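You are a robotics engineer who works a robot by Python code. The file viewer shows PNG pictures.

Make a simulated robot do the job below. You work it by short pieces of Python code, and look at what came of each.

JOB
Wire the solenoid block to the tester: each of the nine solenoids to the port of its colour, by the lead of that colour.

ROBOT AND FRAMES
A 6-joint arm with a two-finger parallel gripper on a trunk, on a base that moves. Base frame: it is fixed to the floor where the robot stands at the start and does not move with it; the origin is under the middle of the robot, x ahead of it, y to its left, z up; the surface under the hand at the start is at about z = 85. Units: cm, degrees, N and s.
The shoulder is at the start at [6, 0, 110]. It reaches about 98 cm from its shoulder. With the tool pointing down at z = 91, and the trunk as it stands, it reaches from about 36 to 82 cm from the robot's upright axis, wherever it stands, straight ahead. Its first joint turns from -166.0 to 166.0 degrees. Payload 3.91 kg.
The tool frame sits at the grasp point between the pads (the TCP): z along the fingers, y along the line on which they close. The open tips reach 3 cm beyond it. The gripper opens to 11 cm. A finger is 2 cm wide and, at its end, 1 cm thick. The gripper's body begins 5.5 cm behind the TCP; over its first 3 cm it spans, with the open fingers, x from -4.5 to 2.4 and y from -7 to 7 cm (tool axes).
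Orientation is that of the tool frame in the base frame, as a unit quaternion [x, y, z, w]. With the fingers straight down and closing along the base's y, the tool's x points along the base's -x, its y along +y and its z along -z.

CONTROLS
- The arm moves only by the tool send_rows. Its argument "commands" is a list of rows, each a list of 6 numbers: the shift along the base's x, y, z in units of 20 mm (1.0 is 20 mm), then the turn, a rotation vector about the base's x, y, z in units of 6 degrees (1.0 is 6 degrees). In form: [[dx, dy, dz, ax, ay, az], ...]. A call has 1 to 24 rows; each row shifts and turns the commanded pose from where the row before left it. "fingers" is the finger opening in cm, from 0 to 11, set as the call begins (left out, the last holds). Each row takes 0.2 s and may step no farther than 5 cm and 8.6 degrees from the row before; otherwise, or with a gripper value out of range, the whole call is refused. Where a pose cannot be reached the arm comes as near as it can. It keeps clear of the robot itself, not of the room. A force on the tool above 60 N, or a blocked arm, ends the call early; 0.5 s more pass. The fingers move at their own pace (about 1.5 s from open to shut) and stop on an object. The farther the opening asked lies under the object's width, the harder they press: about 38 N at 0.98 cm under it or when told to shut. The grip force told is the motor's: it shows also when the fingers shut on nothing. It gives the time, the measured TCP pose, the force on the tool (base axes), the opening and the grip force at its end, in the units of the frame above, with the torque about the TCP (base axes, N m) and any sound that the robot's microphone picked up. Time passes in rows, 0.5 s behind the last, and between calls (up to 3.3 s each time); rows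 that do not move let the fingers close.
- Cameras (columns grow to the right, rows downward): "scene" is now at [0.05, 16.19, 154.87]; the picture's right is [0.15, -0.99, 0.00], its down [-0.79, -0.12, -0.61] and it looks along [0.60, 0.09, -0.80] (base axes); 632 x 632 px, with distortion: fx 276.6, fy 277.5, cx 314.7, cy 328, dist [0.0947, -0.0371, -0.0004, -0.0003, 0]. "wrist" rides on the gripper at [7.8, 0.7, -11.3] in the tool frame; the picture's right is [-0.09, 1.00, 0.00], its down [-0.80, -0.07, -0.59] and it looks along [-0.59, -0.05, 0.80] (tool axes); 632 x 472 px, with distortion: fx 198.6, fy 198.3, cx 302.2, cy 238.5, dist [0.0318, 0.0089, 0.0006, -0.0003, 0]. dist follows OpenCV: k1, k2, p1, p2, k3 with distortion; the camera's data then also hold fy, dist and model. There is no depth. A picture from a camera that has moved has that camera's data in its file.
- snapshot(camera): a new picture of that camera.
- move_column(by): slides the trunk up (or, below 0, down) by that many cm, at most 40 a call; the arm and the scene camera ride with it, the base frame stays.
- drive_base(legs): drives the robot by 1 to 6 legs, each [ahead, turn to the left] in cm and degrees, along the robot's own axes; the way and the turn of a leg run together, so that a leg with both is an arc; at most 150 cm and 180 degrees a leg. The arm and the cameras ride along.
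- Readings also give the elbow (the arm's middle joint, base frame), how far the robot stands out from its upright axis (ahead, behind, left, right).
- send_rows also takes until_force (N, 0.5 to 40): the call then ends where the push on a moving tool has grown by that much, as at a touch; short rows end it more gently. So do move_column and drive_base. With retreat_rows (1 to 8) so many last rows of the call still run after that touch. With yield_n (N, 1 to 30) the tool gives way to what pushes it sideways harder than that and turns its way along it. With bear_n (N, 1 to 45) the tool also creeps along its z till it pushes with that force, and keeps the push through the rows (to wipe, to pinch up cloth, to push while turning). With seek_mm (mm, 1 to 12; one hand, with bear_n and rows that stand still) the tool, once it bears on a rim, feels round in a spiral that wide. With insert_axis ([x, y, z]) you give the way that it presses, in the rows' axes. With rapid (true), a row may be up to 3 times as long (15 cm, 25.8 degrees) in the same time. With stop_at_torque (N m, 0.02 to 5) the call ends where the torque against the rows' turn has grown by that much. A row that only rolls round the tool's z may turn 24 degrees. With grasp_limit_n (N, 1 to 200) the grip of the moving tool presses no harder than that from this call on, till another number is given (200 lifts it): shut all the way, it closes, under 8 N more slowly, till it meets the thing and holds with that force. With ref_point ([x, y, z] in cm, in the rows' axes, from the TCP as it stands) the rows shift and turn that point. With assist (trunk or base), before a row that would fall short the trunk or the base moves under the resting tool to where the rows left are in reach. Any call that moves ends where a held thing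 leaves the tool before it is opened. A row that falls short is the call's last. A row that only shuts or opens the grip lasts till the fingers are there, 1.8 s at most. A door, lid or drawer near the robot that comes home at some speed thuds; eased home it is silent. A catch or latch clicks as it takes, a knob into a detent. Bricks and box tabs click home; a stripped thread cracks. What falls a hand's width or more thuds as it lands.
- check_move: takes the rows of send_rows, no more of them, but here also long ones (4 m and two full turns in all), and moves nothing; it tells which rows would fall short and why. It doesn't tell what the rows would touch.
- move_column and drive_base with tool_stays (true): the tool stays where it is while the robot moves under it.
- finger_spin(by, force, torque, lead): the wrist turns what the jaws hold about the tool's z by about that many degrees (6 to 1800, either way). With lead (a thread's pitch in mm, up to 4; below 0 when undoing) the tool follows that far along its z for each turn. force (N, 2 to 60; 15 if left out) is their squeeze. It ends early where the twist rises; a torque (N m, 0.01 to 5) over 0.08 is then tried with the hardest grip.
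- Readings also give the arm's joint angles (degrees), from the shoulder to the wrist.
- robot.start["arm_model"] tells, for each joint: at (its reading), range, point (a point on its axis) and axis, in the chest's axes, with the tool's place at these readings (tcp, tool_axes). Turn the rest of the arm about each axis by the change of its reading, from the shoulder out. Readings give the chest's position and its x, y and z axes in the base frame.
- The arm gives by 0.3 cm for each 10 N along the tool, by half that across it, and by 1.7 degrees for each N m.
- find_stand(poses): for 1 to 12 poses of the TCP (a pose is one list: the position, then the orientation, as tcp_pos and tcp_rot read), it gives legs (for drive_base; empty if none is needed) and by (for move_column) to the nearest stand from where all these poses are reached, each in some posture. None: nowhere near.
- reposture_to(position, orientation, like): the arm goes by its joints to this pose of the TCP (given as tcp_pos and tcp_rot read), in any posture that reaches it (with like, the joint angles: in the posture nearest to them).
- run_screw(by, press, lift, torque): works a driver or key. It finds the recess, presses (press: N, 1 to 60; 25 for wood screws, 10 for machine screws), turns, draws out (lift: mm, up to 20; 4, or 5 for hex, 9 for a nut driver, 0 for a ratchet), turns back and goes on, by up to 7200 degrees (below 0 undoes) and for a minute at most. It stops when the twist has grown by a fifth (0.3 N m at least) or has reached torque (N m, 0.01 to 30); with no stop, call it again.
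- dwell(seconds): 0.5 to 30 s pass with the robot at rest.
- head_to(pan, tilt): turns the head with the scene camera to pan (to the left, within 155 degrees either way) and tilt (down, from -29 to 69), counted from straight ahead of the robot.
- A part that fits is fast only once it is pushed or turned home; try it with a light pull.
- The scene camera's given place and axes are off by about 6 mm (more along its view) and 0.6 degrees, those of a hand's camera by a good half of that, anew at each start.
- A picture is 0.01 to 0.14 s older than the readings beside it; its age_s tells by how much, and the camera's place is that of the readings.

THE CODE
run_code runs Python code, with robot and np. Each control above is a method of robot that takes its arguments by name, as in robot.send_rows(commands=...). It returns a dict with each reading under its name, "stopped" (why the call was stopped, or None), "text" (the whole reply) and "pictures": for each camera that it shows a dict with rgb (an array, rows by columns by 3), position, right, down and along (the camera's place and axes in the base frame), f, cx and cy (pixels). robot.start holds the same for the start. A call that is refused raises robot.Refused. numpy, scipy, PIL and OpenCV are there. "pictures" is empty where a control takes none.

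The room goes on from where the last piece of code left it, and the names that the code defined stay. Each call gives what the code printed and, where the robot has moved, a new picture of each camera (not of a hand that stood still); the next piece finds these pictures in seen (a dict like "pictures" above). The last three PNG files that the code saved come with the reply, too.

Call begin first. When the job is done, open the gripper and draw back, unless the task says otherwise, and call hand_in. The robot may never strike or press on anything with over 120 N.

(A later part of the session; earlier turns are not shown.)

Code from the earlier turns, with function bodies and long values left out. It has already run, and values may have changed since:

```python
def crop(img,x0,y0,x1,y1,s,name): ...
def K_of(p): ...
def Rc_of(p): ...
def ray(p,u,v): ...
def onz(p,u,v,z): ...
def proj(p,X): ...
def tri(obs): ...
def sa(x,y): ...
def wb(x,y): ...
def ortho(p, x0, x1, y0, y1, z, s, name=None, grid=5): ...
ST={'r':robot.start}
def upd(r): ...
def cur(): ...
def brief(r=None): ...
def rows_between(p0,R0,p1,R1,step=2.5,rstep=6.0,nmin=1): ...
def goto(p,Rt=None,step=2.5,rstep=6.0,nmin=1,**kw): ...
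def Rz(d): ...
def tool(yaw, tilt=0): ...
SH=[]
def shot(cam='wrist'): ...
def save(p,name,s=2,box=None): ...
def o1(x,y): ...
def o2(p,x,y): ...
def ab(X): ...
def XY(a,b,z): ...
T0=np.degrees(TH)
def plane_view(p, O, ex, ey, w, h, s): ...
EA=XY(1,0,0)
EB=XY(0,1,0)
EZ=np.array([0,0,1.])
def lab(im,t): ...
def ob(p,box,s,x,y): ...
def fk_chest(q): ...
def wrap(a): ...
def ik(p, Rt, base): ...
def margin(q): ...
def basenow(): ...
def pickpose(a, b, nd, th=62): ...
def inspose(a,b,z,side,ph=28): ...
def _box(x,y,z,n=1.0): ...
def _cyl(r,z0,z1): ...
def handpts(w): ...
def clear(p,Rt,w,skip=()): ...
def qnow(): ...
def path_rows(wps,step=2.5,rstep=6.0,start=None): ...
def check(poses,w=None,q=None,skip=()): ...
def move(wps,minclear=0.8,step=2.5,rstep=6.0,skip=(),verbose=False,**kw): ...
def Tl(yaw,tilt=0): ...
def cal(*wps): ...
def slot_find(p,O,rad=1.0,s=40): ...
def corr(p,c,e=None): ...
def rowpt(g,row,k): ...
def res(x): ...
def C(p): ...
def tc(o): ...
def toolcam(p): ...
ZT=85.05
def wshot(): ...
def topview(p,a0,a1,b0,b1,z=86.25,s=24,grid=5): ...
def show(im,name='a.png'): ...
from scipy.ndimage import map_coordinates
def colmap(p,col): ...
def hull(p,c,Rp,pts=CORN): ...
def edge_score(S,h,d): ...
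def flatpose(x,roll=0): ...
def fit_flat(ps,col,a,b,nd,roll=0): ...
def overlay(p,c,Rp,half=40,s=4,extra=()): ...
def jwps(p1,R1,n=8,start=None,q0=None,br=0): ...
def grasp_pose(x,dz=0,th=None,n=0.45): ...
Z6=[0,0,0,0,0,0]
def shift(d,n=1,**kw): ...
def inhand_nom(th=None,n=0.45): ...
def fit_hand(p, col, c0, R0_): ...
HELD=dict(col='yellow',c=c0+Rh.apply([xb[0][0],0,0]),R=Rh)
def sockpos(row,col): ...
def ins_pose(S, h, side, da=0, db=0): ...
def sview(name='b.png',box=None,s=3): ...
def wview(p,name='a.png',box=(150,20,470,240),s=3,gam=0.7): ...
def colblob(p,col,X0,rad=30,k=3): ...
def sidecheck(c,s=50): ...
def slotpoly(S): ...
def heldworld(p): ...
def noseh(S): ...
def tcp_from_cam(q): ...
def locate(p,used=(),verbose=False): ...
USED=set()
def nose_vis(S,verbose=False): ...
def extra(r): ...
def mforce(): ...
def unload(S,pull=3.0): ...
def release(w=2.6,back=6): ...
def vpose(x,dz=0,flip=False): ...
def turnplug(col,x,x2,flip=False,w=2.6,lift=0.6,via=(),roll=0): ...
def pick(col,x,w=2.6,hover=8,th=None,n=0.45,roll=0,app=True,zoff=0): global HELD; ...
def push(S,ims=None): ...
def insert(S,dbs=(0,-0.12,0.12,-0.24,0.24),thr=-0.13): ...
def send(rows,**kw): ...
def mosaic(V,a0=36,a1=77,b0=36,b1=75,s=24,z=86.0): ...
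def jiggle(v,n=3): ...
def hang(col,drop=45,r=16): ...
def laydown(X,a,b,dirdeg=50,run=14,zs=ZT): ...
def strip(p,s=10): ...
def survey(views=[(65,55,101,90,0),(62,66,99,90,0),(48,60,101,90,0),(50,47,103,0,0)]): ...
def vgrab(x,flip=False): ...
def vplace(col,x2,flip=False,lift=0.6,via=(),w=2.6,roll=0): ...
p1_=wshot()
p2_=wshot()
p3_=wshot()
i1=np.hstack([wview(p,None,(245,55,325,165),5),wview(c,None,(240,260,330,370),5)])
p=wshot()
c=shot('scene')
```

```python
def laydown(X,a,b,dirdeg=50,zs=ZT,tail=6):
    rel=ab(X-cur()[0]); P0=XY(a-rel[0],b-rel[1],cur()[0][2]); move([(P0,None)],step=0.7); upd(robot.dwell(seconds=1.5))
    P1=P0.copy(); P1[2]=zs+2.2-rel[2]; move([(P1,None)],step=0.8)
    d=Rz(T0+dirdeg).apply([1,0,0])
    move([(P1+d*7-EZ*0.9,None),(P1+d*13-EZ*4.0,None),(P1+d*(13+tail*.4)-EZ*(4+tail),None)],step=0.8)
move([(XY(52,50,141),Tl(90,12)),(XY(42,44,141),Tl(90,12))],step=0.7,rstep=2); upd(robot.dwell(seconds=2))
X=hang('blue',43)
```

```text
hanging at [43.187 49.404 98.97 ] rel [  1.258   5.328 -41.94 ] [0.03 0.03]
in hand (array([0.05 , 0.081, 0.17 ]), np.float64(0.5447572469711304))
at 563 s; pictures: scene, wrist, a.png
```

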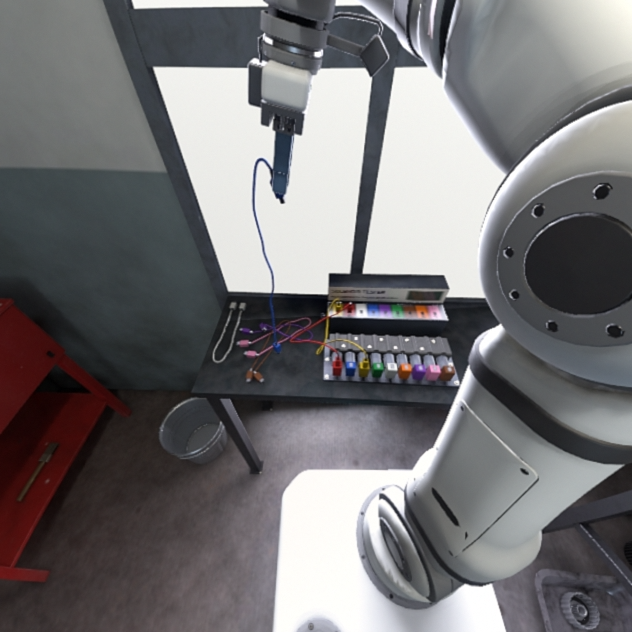

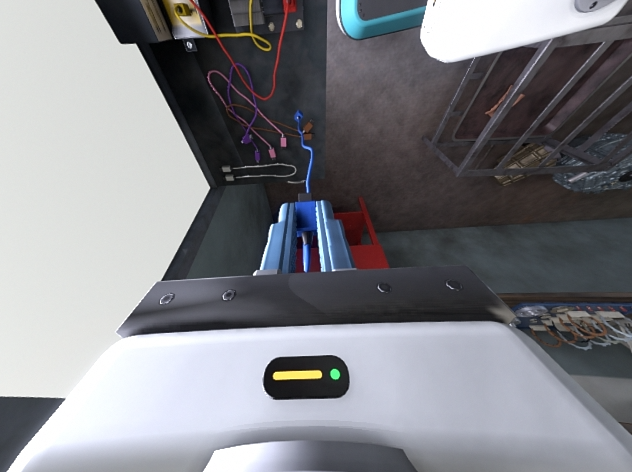

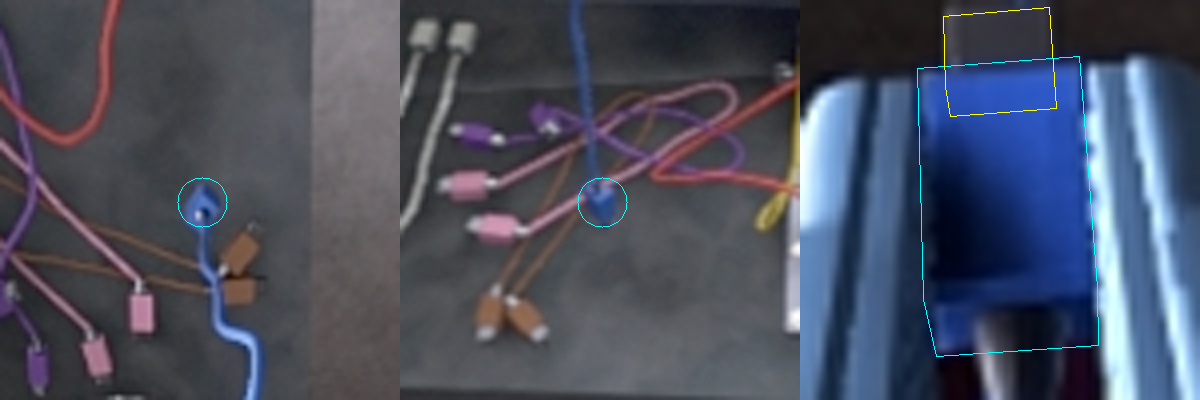

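```python
laydown(X,41.5,45.5,40)
S=sockpos(0,'blue')
move([ins_pose(XY(46,38,90.4),16,-1),ins_pose(S,11,-1,da=-1.5)],step=1.2,rstep=3,verbose=True)
move([ins_pose(S,6,-1,da=-1.5),ins_pose(S,2.5,-1,da=-1.0),ins_pose(S,1.1,-1)],step=1.0,verbose=True,until_force=5)
d,x,n,q=nose_vis(S,True); print(d,x,n,ST['r']['wrist_force'])
show(overlay(q,*heldworld(q),half=60,s=4,extra=[slotpoly(S)])); sview(s=4,box=(190,240,440,400));
```

```text
{'ok': True, 'margin': 17, 'jump': 3, 'clear': (12.17, 'fing', 'socks'), 'q': array([   9.,    8.,  130.,   37.,   51., -122.])}
{'ok': True, 'margin': 14, 'jump': 2, 'clear': (2.27, 'fing', 'socks'), 'q': array([   9.,   22.,  132.,   47.,   39., -137.])}
[(0, 5)] [ 0.021  0.063  0.023  0.057 -0.017 -0.013] 0.024475380071436348
[ 0.216 -0.005  1.055] [0.042 0.04  0.028] 1 [0.1, -0.2, 0.2]
at 587 s; pictures: scene, wrist, a.png, b.png
```

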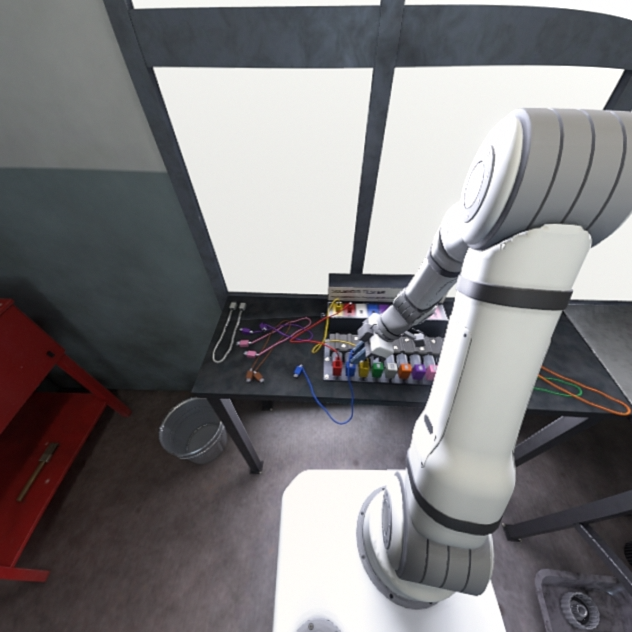

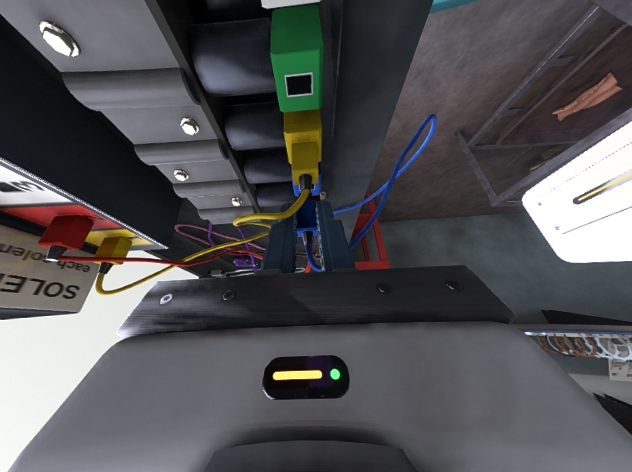

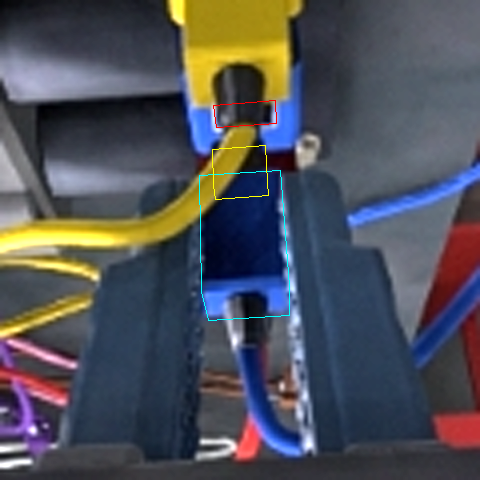

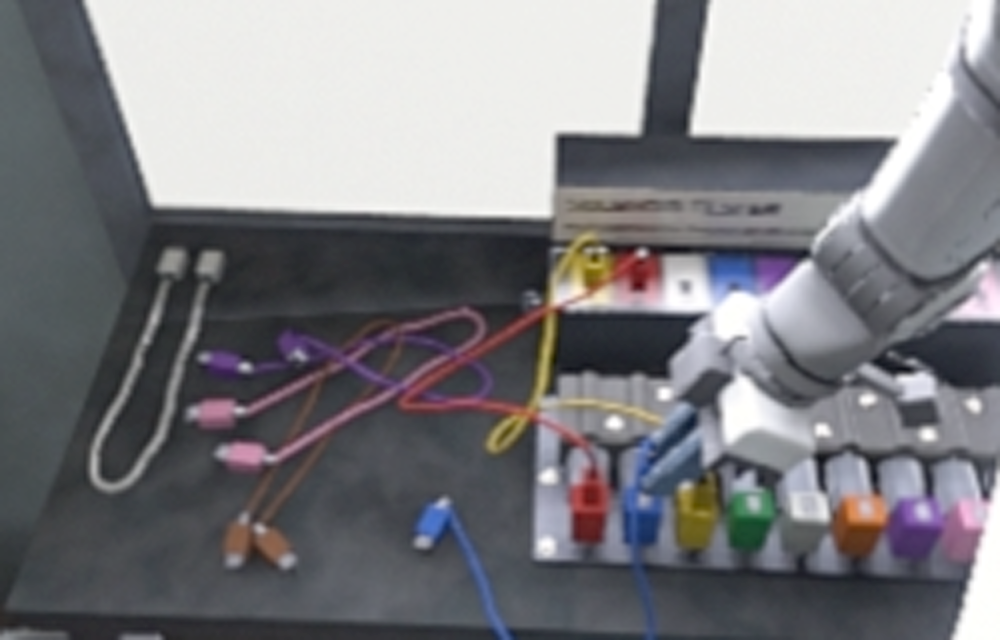

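```python
insert(S,dbs=(-0.03,-0.15,0.1,-0.25,0.22)); release(); USED.add((0,7))
move([(XY(43,26,108),None),(XY(43,42,106),Tl(30,0)),(XY(44,47,98),Tl(0,0))],verbose=True); p=wshot()
show(topview(p,30,52,36,58,s=25),'b.png')
```

```text
near -0.03 [-0.03   0.01   0.445] [ 0.186  0.021 -0.458] 1
touch [ 0.032  0.16  -0.376] [ 0.101  0.049 -0.229] 1 [0.2, 2.3, 0.7]
HEARD snap
push [-1.96  4.63 21.52] [0.45, 0.11, 0.03] [ 0.047  0.1   -1.062] [ 0.146  0.038 -0.347] ['snap']
pull test F [-0.77  2.7  -4.95] nose [ 0.026  0.039 -0.861]
Traceback (most recent call last):
  File "code63", line 2, in <module>
    insert(S,dbs=(-0.03,-0.15,0.1,-0.25,0.22)); release(); USED.add((0,7))
    ~~~~~~^^^^^^^^^^^^^^^^^^^^^^^^^^^^^^^^^^^^
  File "code41", line 16, in insert
    return push(S,ims)
  File "code40", line 27, in push
    if d2[2]-d[2]>0.2: raise RuntimeError('came out')
                       ^^^^^^^^^^^^^^^^^^^^^^^^^^^^^^
RuntimeError: came out
at 600 s; pictures: scene, wrist, a.png
```

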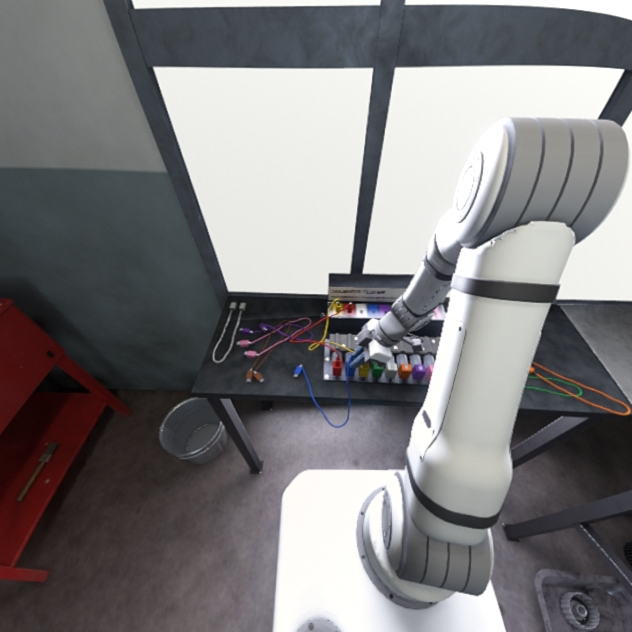

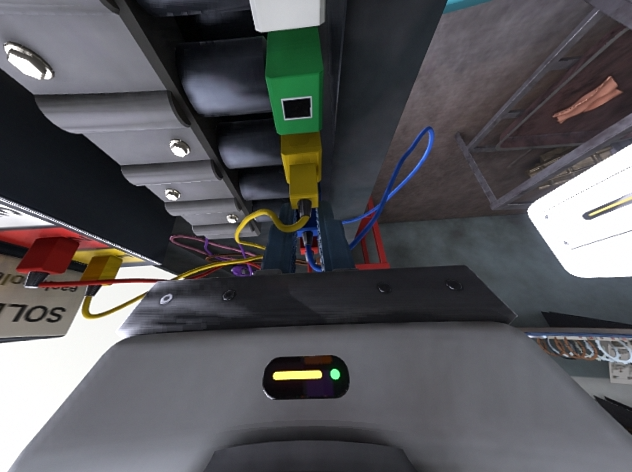

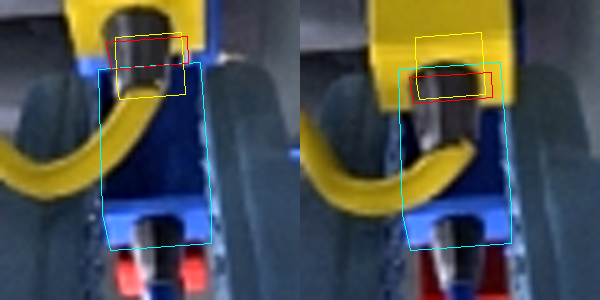

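```python
def depth(S):
    p=wshot(); q,n=locate(p,USED); pt,Rt=tcp_from_cam(q); a=ab(pt+Rt.apply(HELD['c']+HELD['R'].apply([2.17,0,0]))-S)[2]
    return round((2*a+noseh(S)[2])/3 if n else (a+noseh(S)[2])/2,3)
print(mforce(),depth(S)); r=shift([0,0,-0.6],8,until_force=18); print(mforce(),depth(S),r.get('heard'))
def unload(S,pull=3.0):
    F=mforce(); d0=depth(S); shift([0,0,max(0,(F[2]-3)/32)],4); F=mforce()
    for i in range(10):
        if F[2]<-pull+0.8: break
        shift([0,0,min(0.15,(F[2]+pull)/32)],2); F=mforce()
    d=depth(S); print('pull test F',F,'depth',d0,'->',d)
    shift([0,0,F[2]/30],1)
    return F,d0,d
def push(S,ims=None):
    ims=ims or []; heard=[]
    r=shift([0,0,-1.3],20,until_force=21); heard.append(r.get('heard')); 
    for i in range(7):
        F=mforce(); print('push',F,ST['r']['moment'],depth(S),heard)
        if F[2]>17 and any(heard): break
        if F[2]>24: break
        r=shift([0,0,-0.17],3); heard.append(r.get('heard'))
    q=wshot(); ims.append(overlay(toolcam(q),HELD['c'],HELD['R'],half=30,s=5)); show(np.hstack(ims))
    if not any(h and 'snap' in h for h in heard): raise RuntimeError('no snap')
    F,d0,d=unload(S)
    if d-d0>0.2 or F[2]>-2: raise RuntimeError('came out?')
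    return True
unload(S); release(); USED.add((0,7))
move([(XY(43,26,108),None),(XY(43,42,106),Tl(30,0)),(XY(44,47,98),Tl(0,0))],verbose=True); p=wshot()
show(topview(p,30,52,36,58,s=25),'b.png')
```

```text
[-0.78  3.68  1.7 ] -0.849
[ 0.33  4.96 18.66] -0.897 None
pull test F [-0.57  3.02 -4.32] depth -0.898 -> -0.81
{'ok': True, 'margin': 18, 'jump': 12, 'clear': (9.29, 'fing', 'block'), 'q': array([-29.,  24., 118.,   0.,  39.,  32.])}
at 618 s; pictures: scene, wrist, b.png
```

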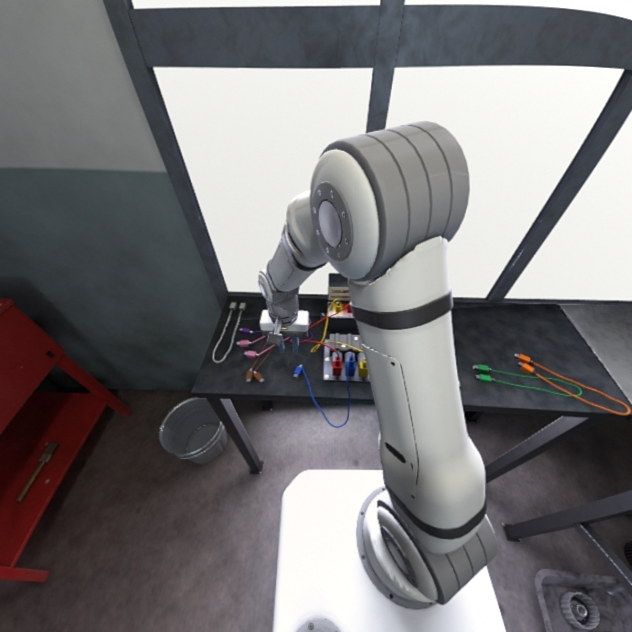

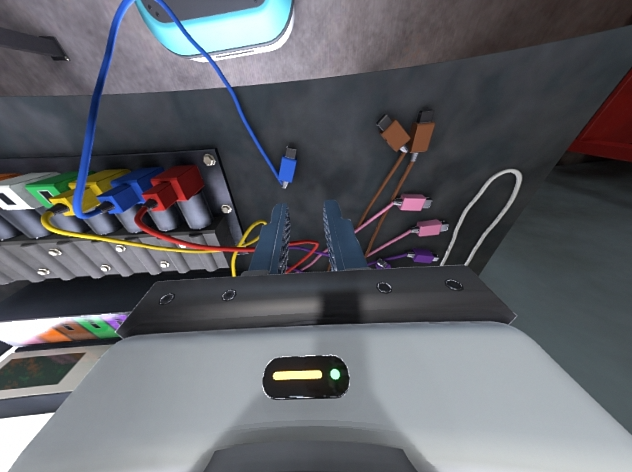

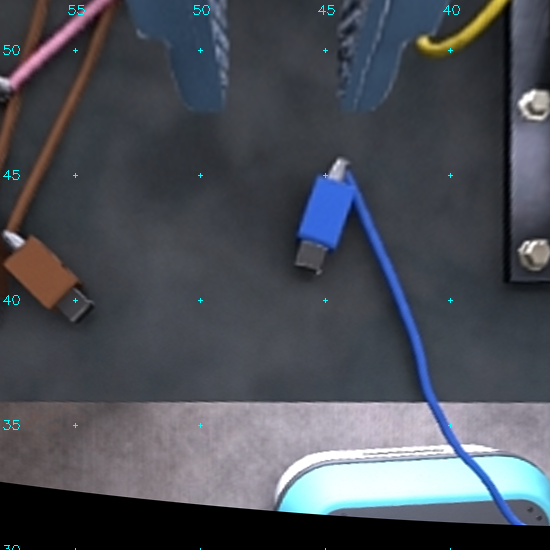

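```python
def fwd(x,n): return np.array([x[0]+n*np.cos(np.radians(x[2])),x[1]+n*np.sin(np.radians(x[2])),x[2]])
x,sc=fit_flat(p,'blue',43.4,45,160); print(x,sc)
move([(XY(41,47,101),Tl(0,0)),(XY(41,47,101),Tl(80,0)),(XY(41,47,101),Tl(x[2],0)),vpose(fwd(x,1.0),2.5,True)],fingers=2.15,verbose=True)
p=wshot(); xx,sc=fit_flat(p,'blue',*x); print(xx,sc); im1=overlay(p,*flatpose(xx),half=50)
if sc>0.4 and np.linalg.norm(xx[:2]-x[:2])<0.4:
    x=(x+2*xx)/3; vgrab(fwd(x,1.0),True); p=wshot(); im2=overlay(p,*flatpose(x),half=50)
    x2=np.array([45.5,46.5,-12.])
    shift([0,0,0.6],2); move([vpose(fwd([44,46.5,80],1.0),0.6,True),vpose(fwd(x2,1.0),0.6,True)],minclear=0.2,step=1,rstep=5)
    goto(*vpose(fwd(x2,1.0),-0.05,True),step=0.15,until_force=4); send([Z6]*3,fingers=2.6); shift([0,0,1.8],2); shift(-EA*4+EZ*3,4); 
    move([(XY(46,47,96),Tl(0,0))]); p=wshot(); xx,sc=fit_flat(p,'blue',*x2); print(xx,sc)
    show(np.hstack([im1,im2,overlay(p,*flatpose(xx),half=50)]))
else: show(im1)
```

```text
[ 43.778  44.849 160.584] 0.5519129037857056
{'ok': True, 'margin': 25, 'jump': 6, 'clear': (2.7, 'fing', 'table'), 'q': array([ -28.,   31.,  122.,   -0.,   27., -129.])}
[ 43.373  44.989 162.527] 0.49068892002105713
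at 626 s; pictures: scene, wrist, a.png
```

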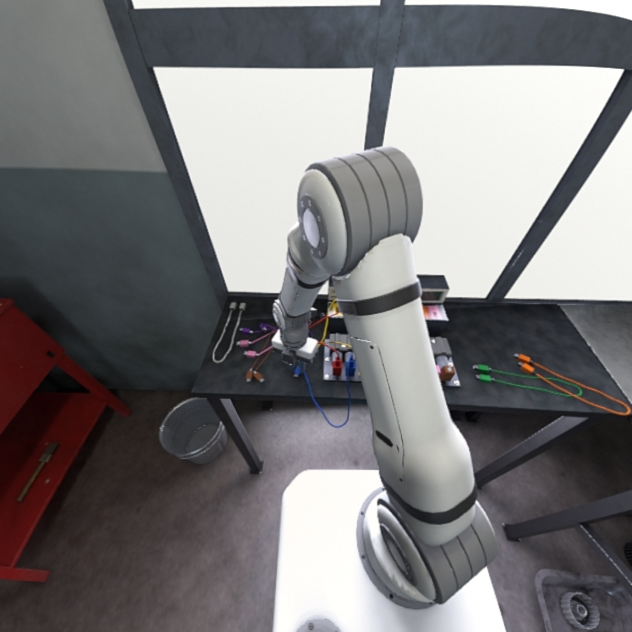

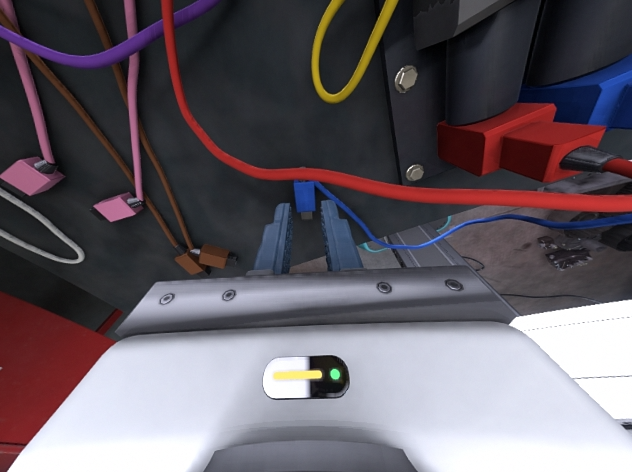

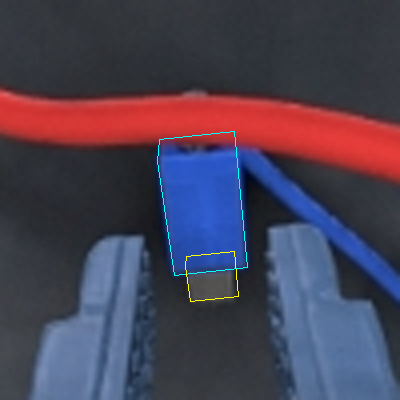

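```python
x=np.array([43.55,44.93,161.5])
move([(XY(41,47,103),Tl(160,0)),(XY(41,47,103),Tl(70,0)),(XY(41,47,103),Tl(-18,0)),vpose(fwd(x,1.0),2.2)],fingers=2.15)
p=wshot(); xx,sc=fit_flat(p,'blue',*x); print(xx,sc); im1=overlay(p,*flatpose(xx),half=50)
assert sc>0.4 and np.linalg.norm(xx[:2]-x[:2])<0.45
x=(x+xx)/2; vgrab(fwd(x,1.0)); p=wshot(); im2=overlay(p,*flatpose(x),half=50)
x2=np.array([44.5,47,55.])
shift([0,0,0.6],2); move([vpose(fwd([44,46.5,110],1.0),0.6),vpose(fwd(x2,1.0),0.6)],minclear=0.2,step=1,rstep=5)
goto(*vpose(fwd(x2,1.0),-0.05),step=0.15,until_force=4); send([Z6]*3,fingers=2.6); shift([0,0,4],3)
move([(XY(44,48,94),Tl(-60,0)),(XY(46,48.5,94),Tl(20,0))]); p=wshot(); xx,sc=fit_flat(p,'blue',*x2); print(xx,sc)
show(np.hstack([im1,im2,overlay(p,*flatpose(xx),half=50)]))
```

```text
[ 43.991  44.797 158.997] 0.4715878367424011
Traceback (most recent call last):
  File "code66", line 5, in <module>
    assert sc>0.4 and np.linalg.norm(xx[:2]-x[:2])<0.45
           ^^^^^^^^^^^^^^^^^^^^^^^^^^^^^^^^^^^^^^^^^^^^
AssertionError
at 635 s; pictures: scene, wrist
```

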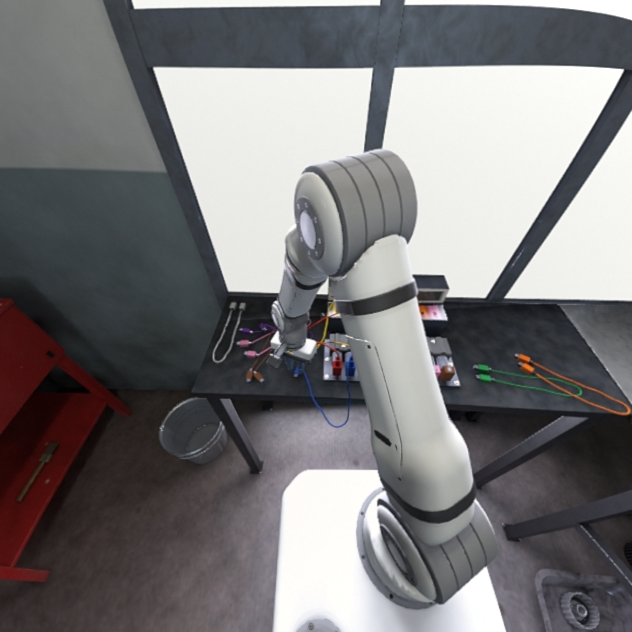

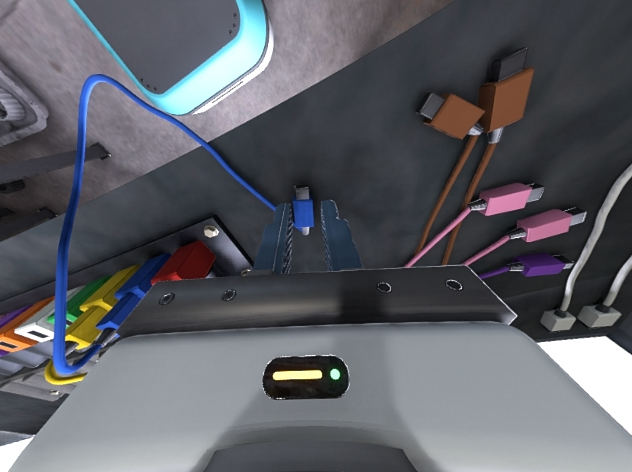

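```python
x=np.array([43.7,44.88,160.5]); vgrab(fwd(x,1.0)); p=wshot(); im2=overlay(p,*flatpose(x),half=50)
x2=np.array([44.5,47,55.])
shift([0,0,0.6],2); move([vpose(fwd([44,46.5,110],1.0),0.6),vpose(fwd(x2,1.0),0.6)],minclear=0.2,step=1,rstep=5)
goto(*vpose(fwd(x2,1.0),-0.05),step=0.15,until_force=4); send([Z6]*3,fingers=2.6); shift([0,0,4],3)
move([(XY(44,48,94),Tl(-60,0)),(XY(46,48.5,94),Tl(20,0))]); p=wshot(); xx,sc=fit_flat(p,'blue',*x2); print(xx,sc)
show(np.hstack([im2,overlay(p,*flatpose(xx),half=50)]))
```

```text
width 1.49
[44.916 47.218 55.011] 0.6841596364974976
at 653 s; pictures: scene, wrist, a.png
```

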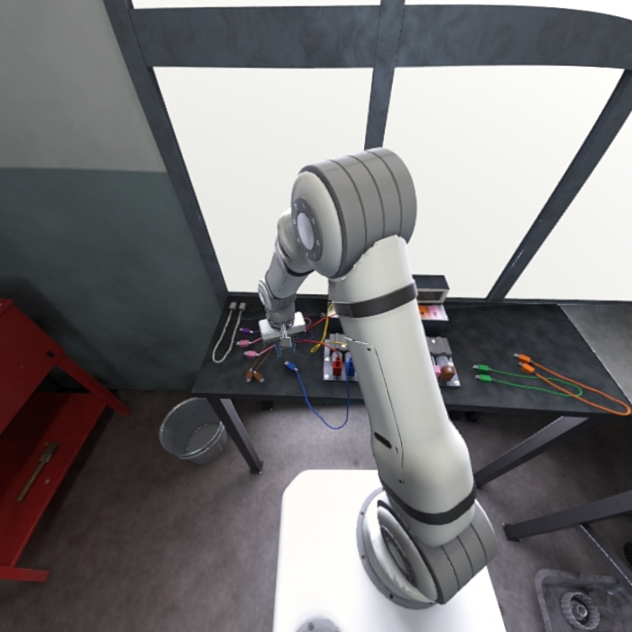

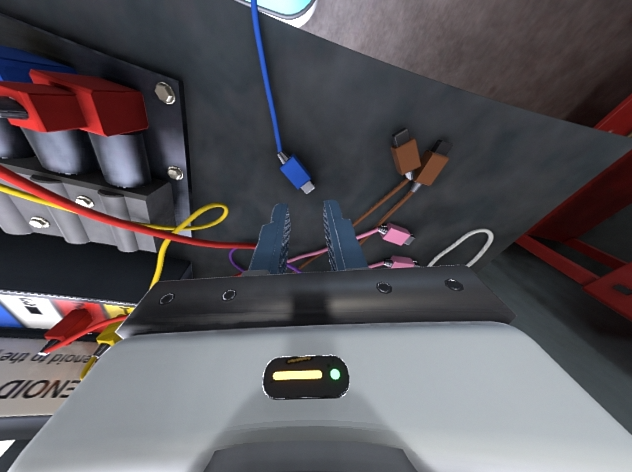

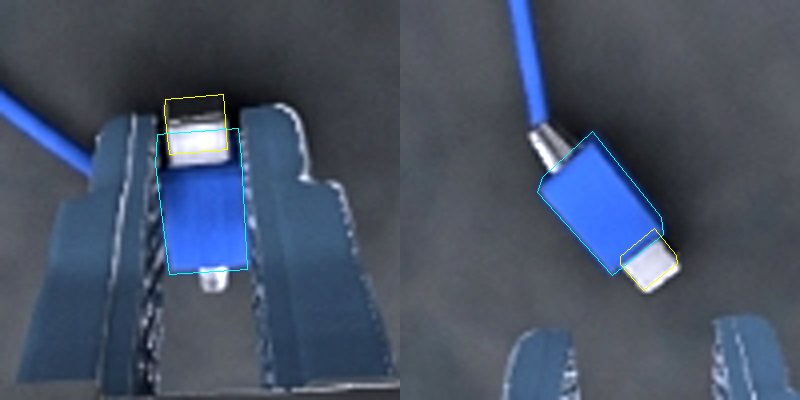

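```python
move([vpose(xx,2.2,True)]); vgrab(xx,True)
xx,p=vplace('blue',np.array([46,48,-10.]),flip=True)
move([(XY(42,49,104),None)])
move(jwps(*grasp_pose(xx,15,None,0.35),n=12),verbose=True)
move([grasp_pose(fwd(xx,-2),6,None,0.35)],verbose=True)
pick('blue',xx,n=0.35,app=False)
```

```text
width 1.46
now [46.286 48.151  1.06 ] 0.6385486721992493
{'ok': True, 'margin': 5, 'jump': 5, 'clear': (13.21, 'fing', 'block'), 'q': array([ -48.,   21.,  142., -121.,   52.,  -17.])}
{'ok': True, 'margin': 4, 'jump': 5, 'clear': (6.15, 'fing', 'table'), 'q': array([ -51.,   37.,  142., -127.,   61.,   -1.])}
refit [46.062 47.939  0.222] 0.59
refit [46.18  47.995  0.996] 0.56
dz at touch -0.11 True
width 1.51
in hand (array([0.323, 0.016, 0.254]), np.float64(0.529991865158081)) width 1.51
at 685 s; pictures: scene, wrist, a.png
```

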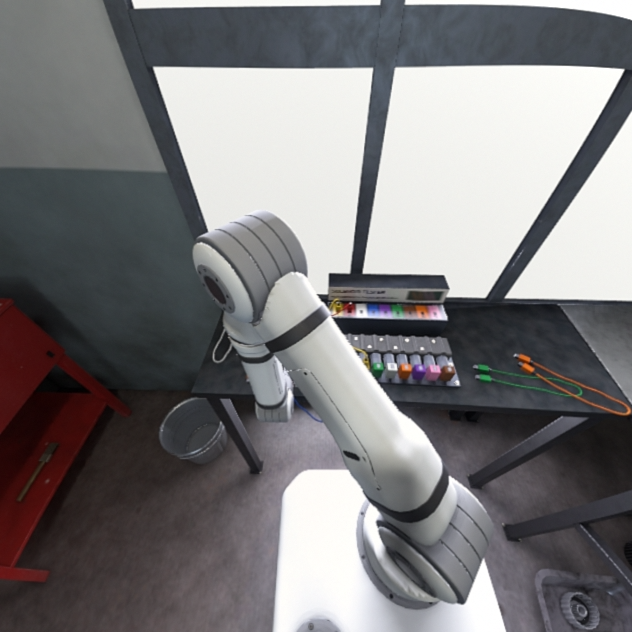

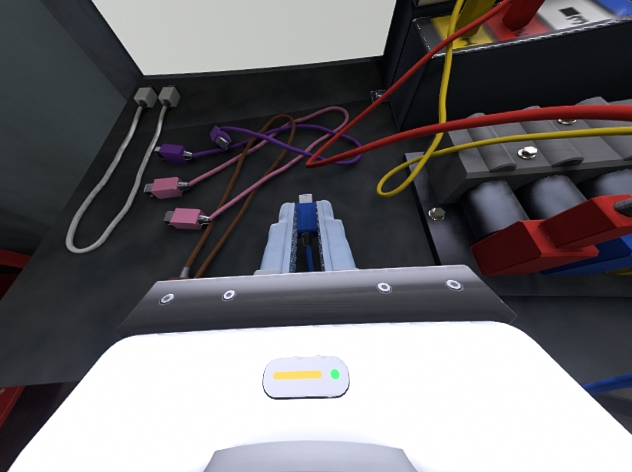

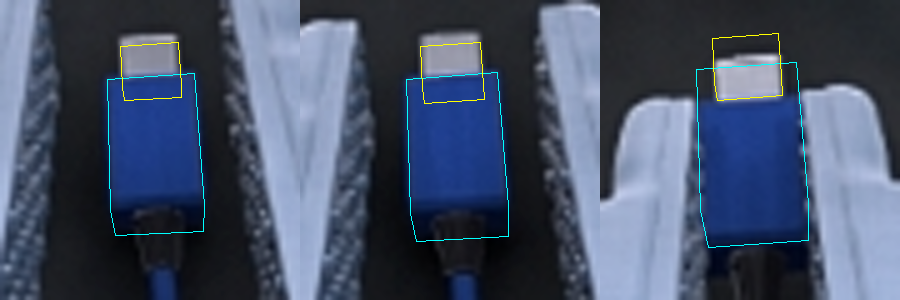

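```python
def front_edge(p,col,c0,R0_):
    q=toolcam(p); S=colmap(p,col); ns=np.arange(0.2,2.0,0.02); prof=0
    for y in (-.4,-.2,0,.2,.4):
        uv=proj(q,c0+R0_.apply(np.stack([ns,ns*0+y,ns*0+.6],1))); prof=prof+map_coordinates(S,[uv[:,1],uv[:,0]],order=1)
    g=np.convolve(prof,[1]*8+[-1]*8,'same'); g[:9]=0; g[-9:]=0; j=g.argmin()
    return ns[j]-1.24,-g[j]/8/max(prof[:25].mean(),1e-3)
c0,Rh=inhand_nom(None,0.35)
held=[p for p in SH if p['cam']=='wrist' and 1.3<p['w']<1.6]
for i,col in [(89,'yellow'),(93,'yellow'),(113,'red'),(126,'red'),(129,'red')]: print(i,front_edge(SH[i],col,c0,Rh),fit_hand(SH[i],col,c0,Rh)[0])
print(front_edge(held[-1],'blue',c0,Rh))
_fit_hand_old=fit_hand
def fit_hand(p,col,c0,R0_):
    if col=='white': return _fit_hand_old(p,col,c0,R0_)
    n,sc=front_edge(p,col,c0,R0_); x=np.array([n,0.045,0.]); return x,sc,(c0+R0_.apply([n,0.045,0]),R0_)
p=wshot(); xb=fit_hand(p,'blue',c0,Rh); print(xb[:2]); HELD=dict(col='blue',c=c0+Rh.apply([xb[0][0],0,0]),R=Rh)
S=sockpos(1,'blue')
move([(XY(42,48,98),None),(XY(42,48,106),None)],verbose=True)
move(jwps(*ins_pose(XY(47,36,92.2),17,-1),n=12),verbose=True,step=1.5,rstep=5)
move([ins_pose(S,13,-1,da=-3),ins_pose(S,6,-1),ins_pose(S,1.1,-1)],step=1.2,verbose=True)
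d,x,n,q=nose_vis(S,True); print(d,x,n,ST['r']['wrist_force'])
show(overlay(q,*heldworld(q),half=40,s=5,extra=[slotpoly(S)])); sview(s=4,box=(190,240,440,400));
```

```text
89 (np.float64(-0.3200000000000003), np.float64(0.4874076949453292)) [-0.298  0.028 -0.499]
93 (np.float64(-0.3200000000000003), np.float64(0.49078695923758514)) [-0.343  0.026 -0.783]
113 (np.float64(-0.18000000000000038), np.float64(0.5089755330355524)) [-0.176  0.021  1.15 ]
126 (np.float64(-0.2000000000000004), np.float64(0.5446908867970678)) [-0.196  0.084 -0.401]
129 (np.float64(-0.2000000000000004), np.float64(0.4402786723050545)) [-0.158  0.007  0.673]
(np.float64(-0.3400000000000003), np.float64(0.7394749747406828))
(array([-0.34 ,  0.045,  0.   ]), np.float64(0.7381200059400819))
{'ok': True, 'margin': 3, 'jump': 5, 'clear': (5.07, 'fing', 'table'), 'q': array([ -50.,   14.,  143., -113.,   50.,  -25.])}
{'ok': True, 'margin': 6, 'jump': 6, 'clear': (15.86, 'fing', 'block'), 'q': array([   0.,    8.,  117.,   33.,   59., -105.])}
{'ok': True, 'margin': 31, 'jump': 2, 'clear': (1.79, 'fing', 'panel'), 'q': array([  15.,   41.,   93.,   33.,   58., -122.])}
[(0, 5), (1, 3), (1, 4), (1, 5)] [-0.044 -0.03  -0.033 -0.021  0.    -0.023] 0.2625907592596377
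[0.053 0.15  1.071] [0.08  0.045 0.   ] 4 [0.2, 0.9, -0.8]
at 702 s; pictures: scene, wrist, a.png, b.png
```

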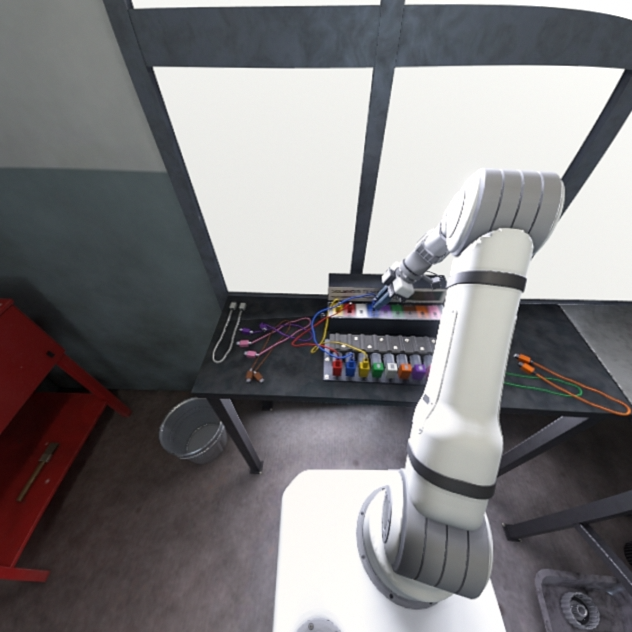

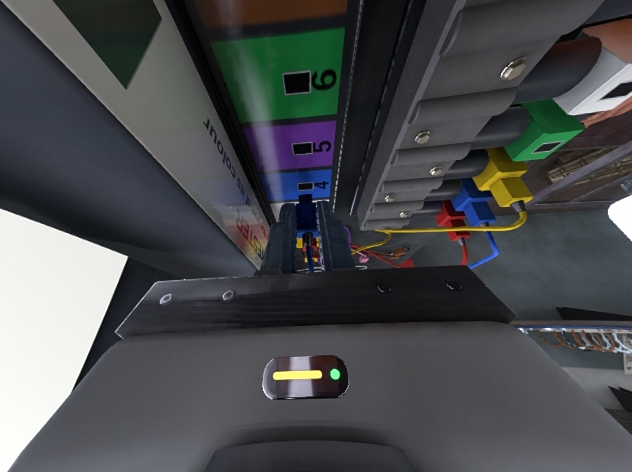

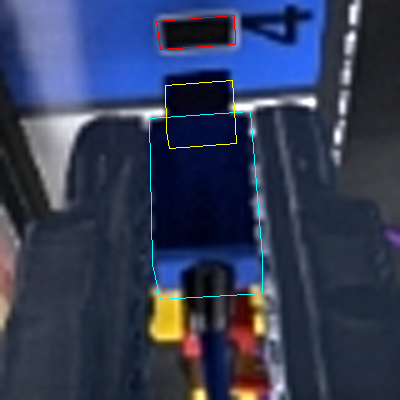

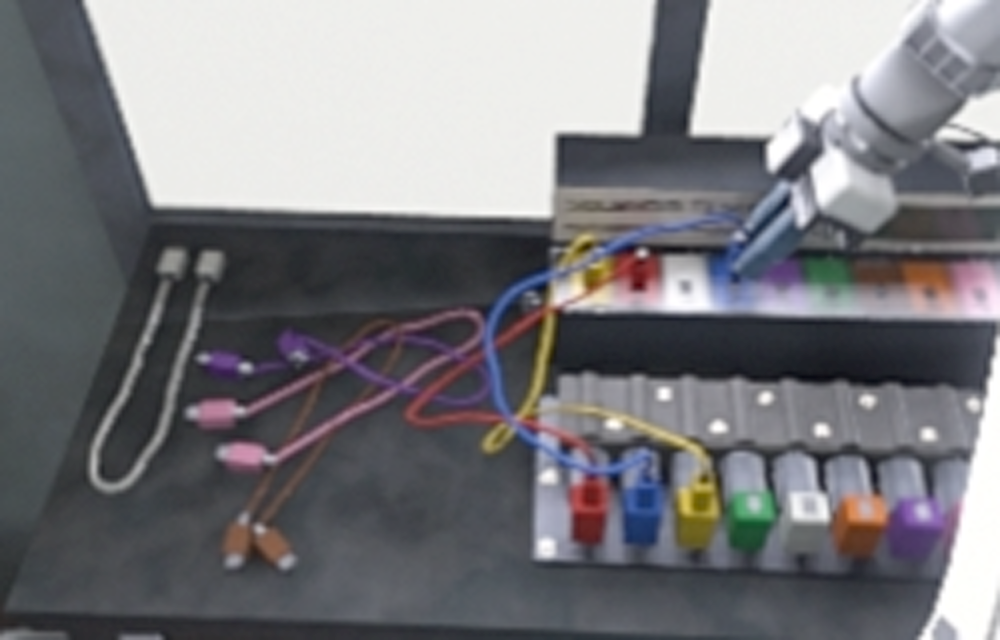

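```python
insert(S,dbs=(0.05,-0.08,0.18,-0.2,0.3)); release(); USED.add((1,5))
V=survey([(64,68,98,90,0),(56,62,100,90,0),(46,60,100,90,0)]); show(mosaic(V,a1=75,b1=75,b0=42,s=22),'b.png')
```

```text
near 0.05 [ 0.099 -0.096  0.574] [0.12  0.045 0.   ] 3
touch [-0.01   0.094 -0.237] [0.06  0.045 0.   ] 3 [-0.8, -0.2, 0.8]
HEARD snap
push [-1.44  1.63 15.29] [0.31, 0.13, 0.02] -0.815 ['snap']
push [-1.72  3.75 19.65] [0.43, 0.13, -0.01] -0.815 ['snap', None]
pull test F [-1.06 -0.39 -2.24] depth -0.815 -> -0.822
at 733 s; pictures: scene, wrist, a.png, b.png
```

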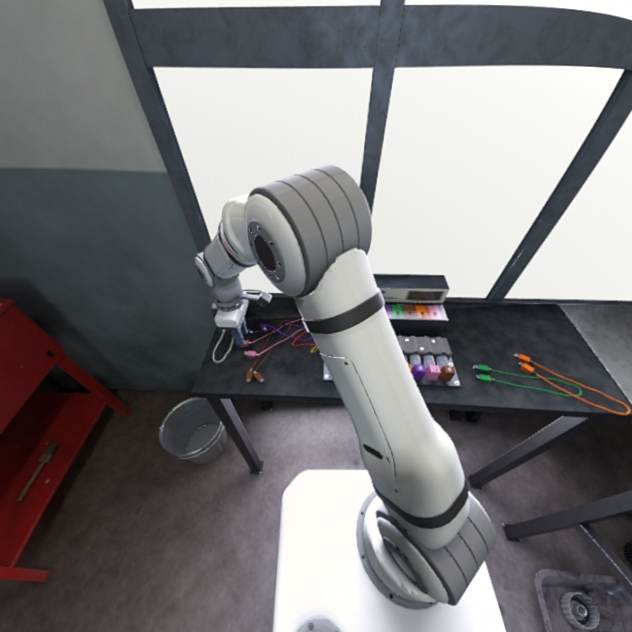

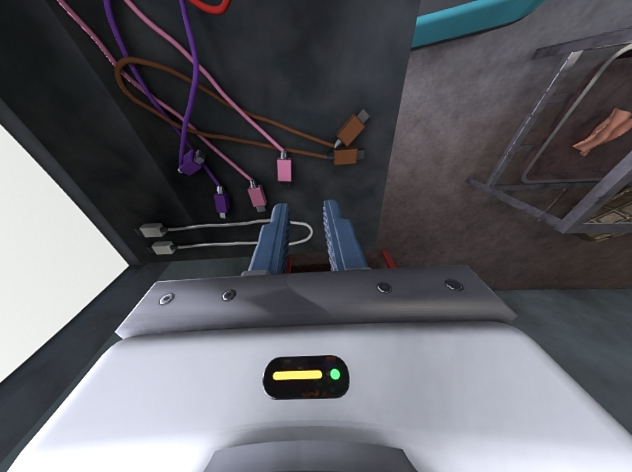

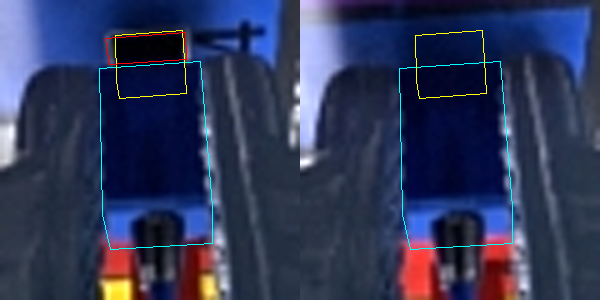

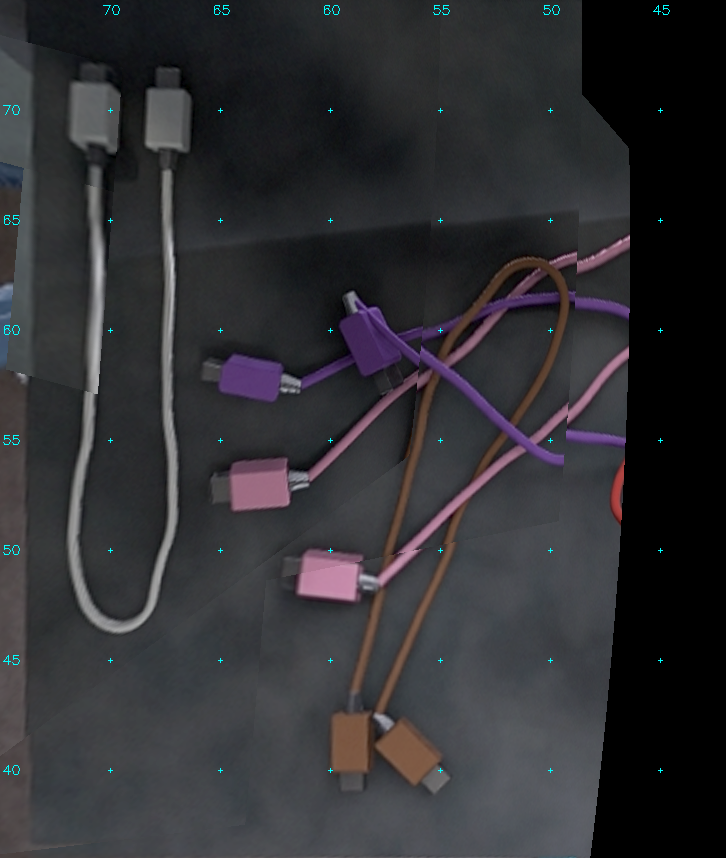

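```python
x,sc=fit_flat(V[0],'white',69.66,67.6,-2); print(x,sc)
move([(XY(58,62,101),None)])
pick('white',x,n=0.25)
move([(XY(66,65,100),None)],step=1.2)
move(jwps(XY(63,60,112),Tl(90,10),n=10),step=1.2,rstep=5,verbose=True)
move([(XY(62,58,126),Tl(90,15)),(XY(58,54,137),Tl(90,15))],step=1.0,verbose=True); sview(s=3,box=(190,160,380,400));
```

```text
[69.595 67.441 -3.231] 0.6684988737106323
{'ok': True, 'margin': 52, 'jump': 6, 'clear': (5.56, 'fing', 'wall'), 'q': array([-43.,  56.,  80., -98.,  43., -51.])}
refit [69.652 67.414 -1.754] 0.68
refit [69.567 67.371 -2.192] 0.68
dz at touch -0.14 True
width 1.47
in hand (array([-0.331,  0.056,  0.366]), np.float64(0.5330402255058289)) width 1.47
{'ok': True, 'margin': 43, 'jump': 5, 'clear': (6.7, 'body', 'wall'), 'q': array([-27.,  43.,  60.,   9.,  72., -62.])}
{'ok': True, 'margin': 14, 'jump': 1, 'clear': (6.43, 'body', 'wall'), 'q': array([-23.,  33.,  39.,  14., 101., -60.])}
at 764 s; pictures: scene, wrist, a.png, b.png
```

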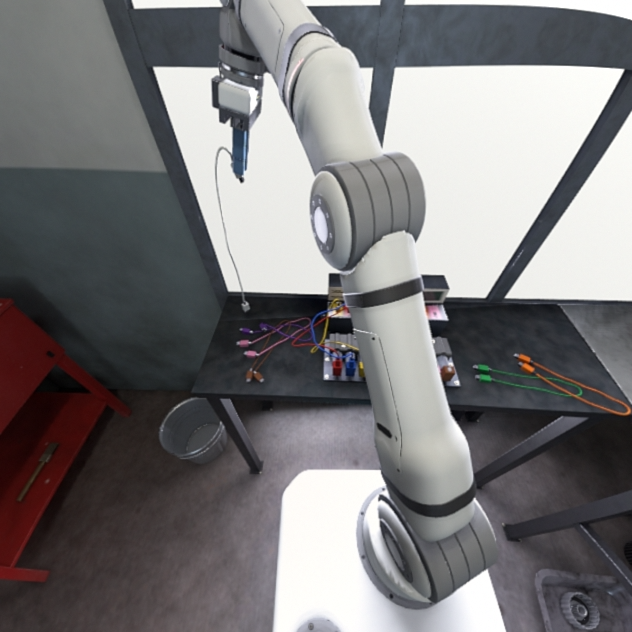

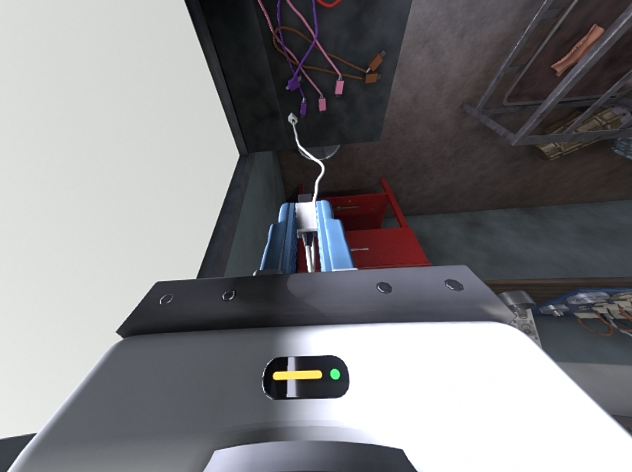

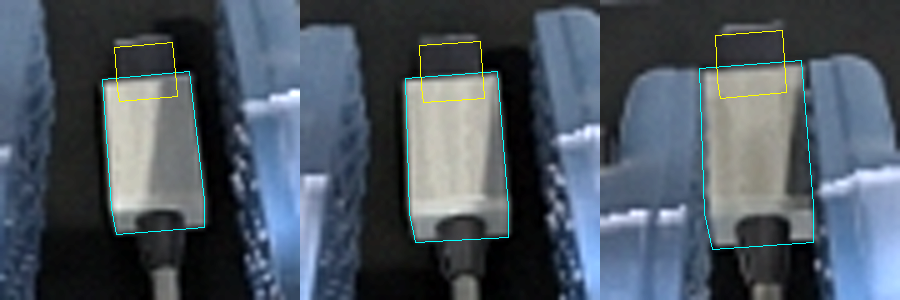

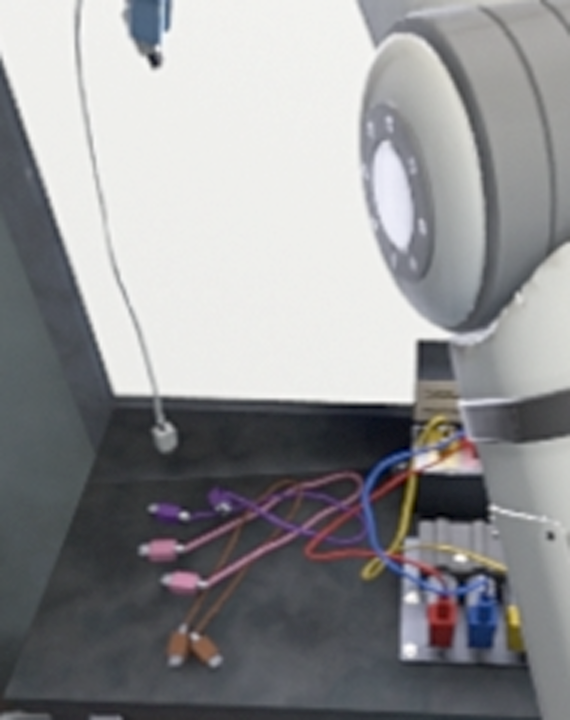

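```python
move([(XY(52,50,141),Tl(90,12)),(XY(41,43,141),Tl(90,12))],step=0.7,rstep=2); upd(robot.dwell(seconds=2))
def hangview(X,s=40):
    p=wshot(); im=plane_view(p,X,-EB,EA,10,10,s); return (255*(im/255.)**0.7).astype(np.uint8)
i1=hangview(cur()[0]-EZ*42+EB*5)
move([(XY(38,44.5,141),Tl(140,12))],step=0.7,rstep=2); upd(robot.dwell(seconds=2))
i2=hangview(XY(41,48,99)); show(np.hstack([i1,i2]),'b.png')
```

```text
at 785 s; pictures: scene, wrist, b.png
```

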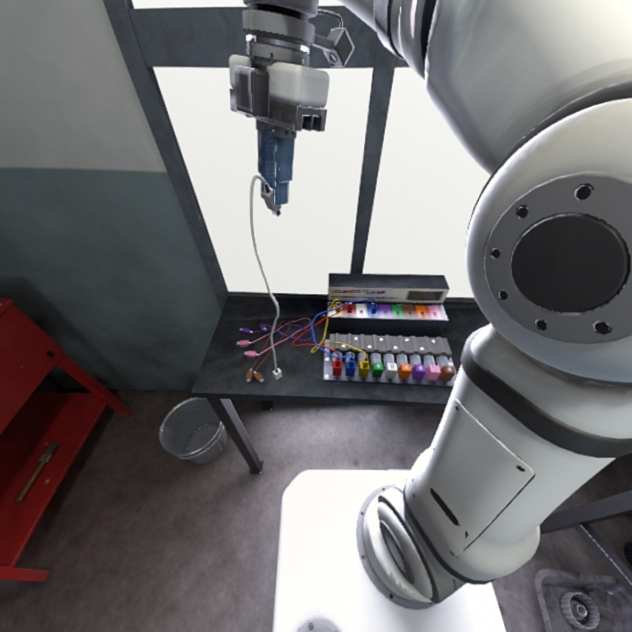

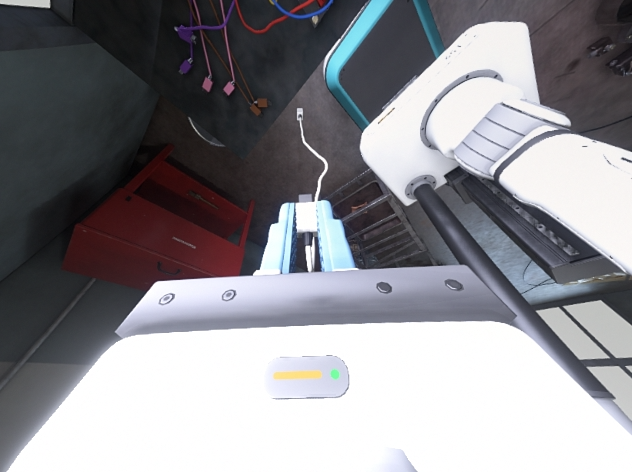

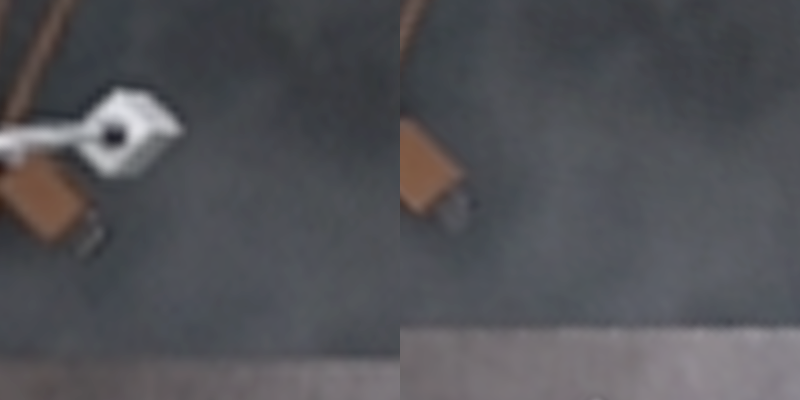

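```python
move([(XY(42,42,141),Tl(90,12))],step=0.7,rstep=2); upd(robot.dwell(seconds=2))
X=hang('white',42,r=12)
assert abs(ab(X-cur()[0])[2]+42)<3
laydown(X,41.5,45.5,45)
S=sockpos(1,'white')
move([ins_pose(XY(58,36,92.2),16,-1),ins_pose(S,12,-1)],step=1.2,rstep=3,verbose=True)
p=wshot(); wview(p,'c.png',(190,60,430,260),3); sview(s=4,box=(190,240,440,400));
```

```text
hanging at [41.535 47.049 99.592] rel [ -0.468   4.969 -41.408] [0.02 0.02]
in hand (array([-0.043, -0.077,  3.296]), np.float64(0.4330996572971344))
{'ok': True, 'margin': 48, 'jump': 2, 'clear': (7.05, 'body', 'wall'), 'q': array([  11.,   31.,   89.,   30.,   67., -112.])}
at 814 s; pictures: scene, wrist, a.png, c.png, b.png
```

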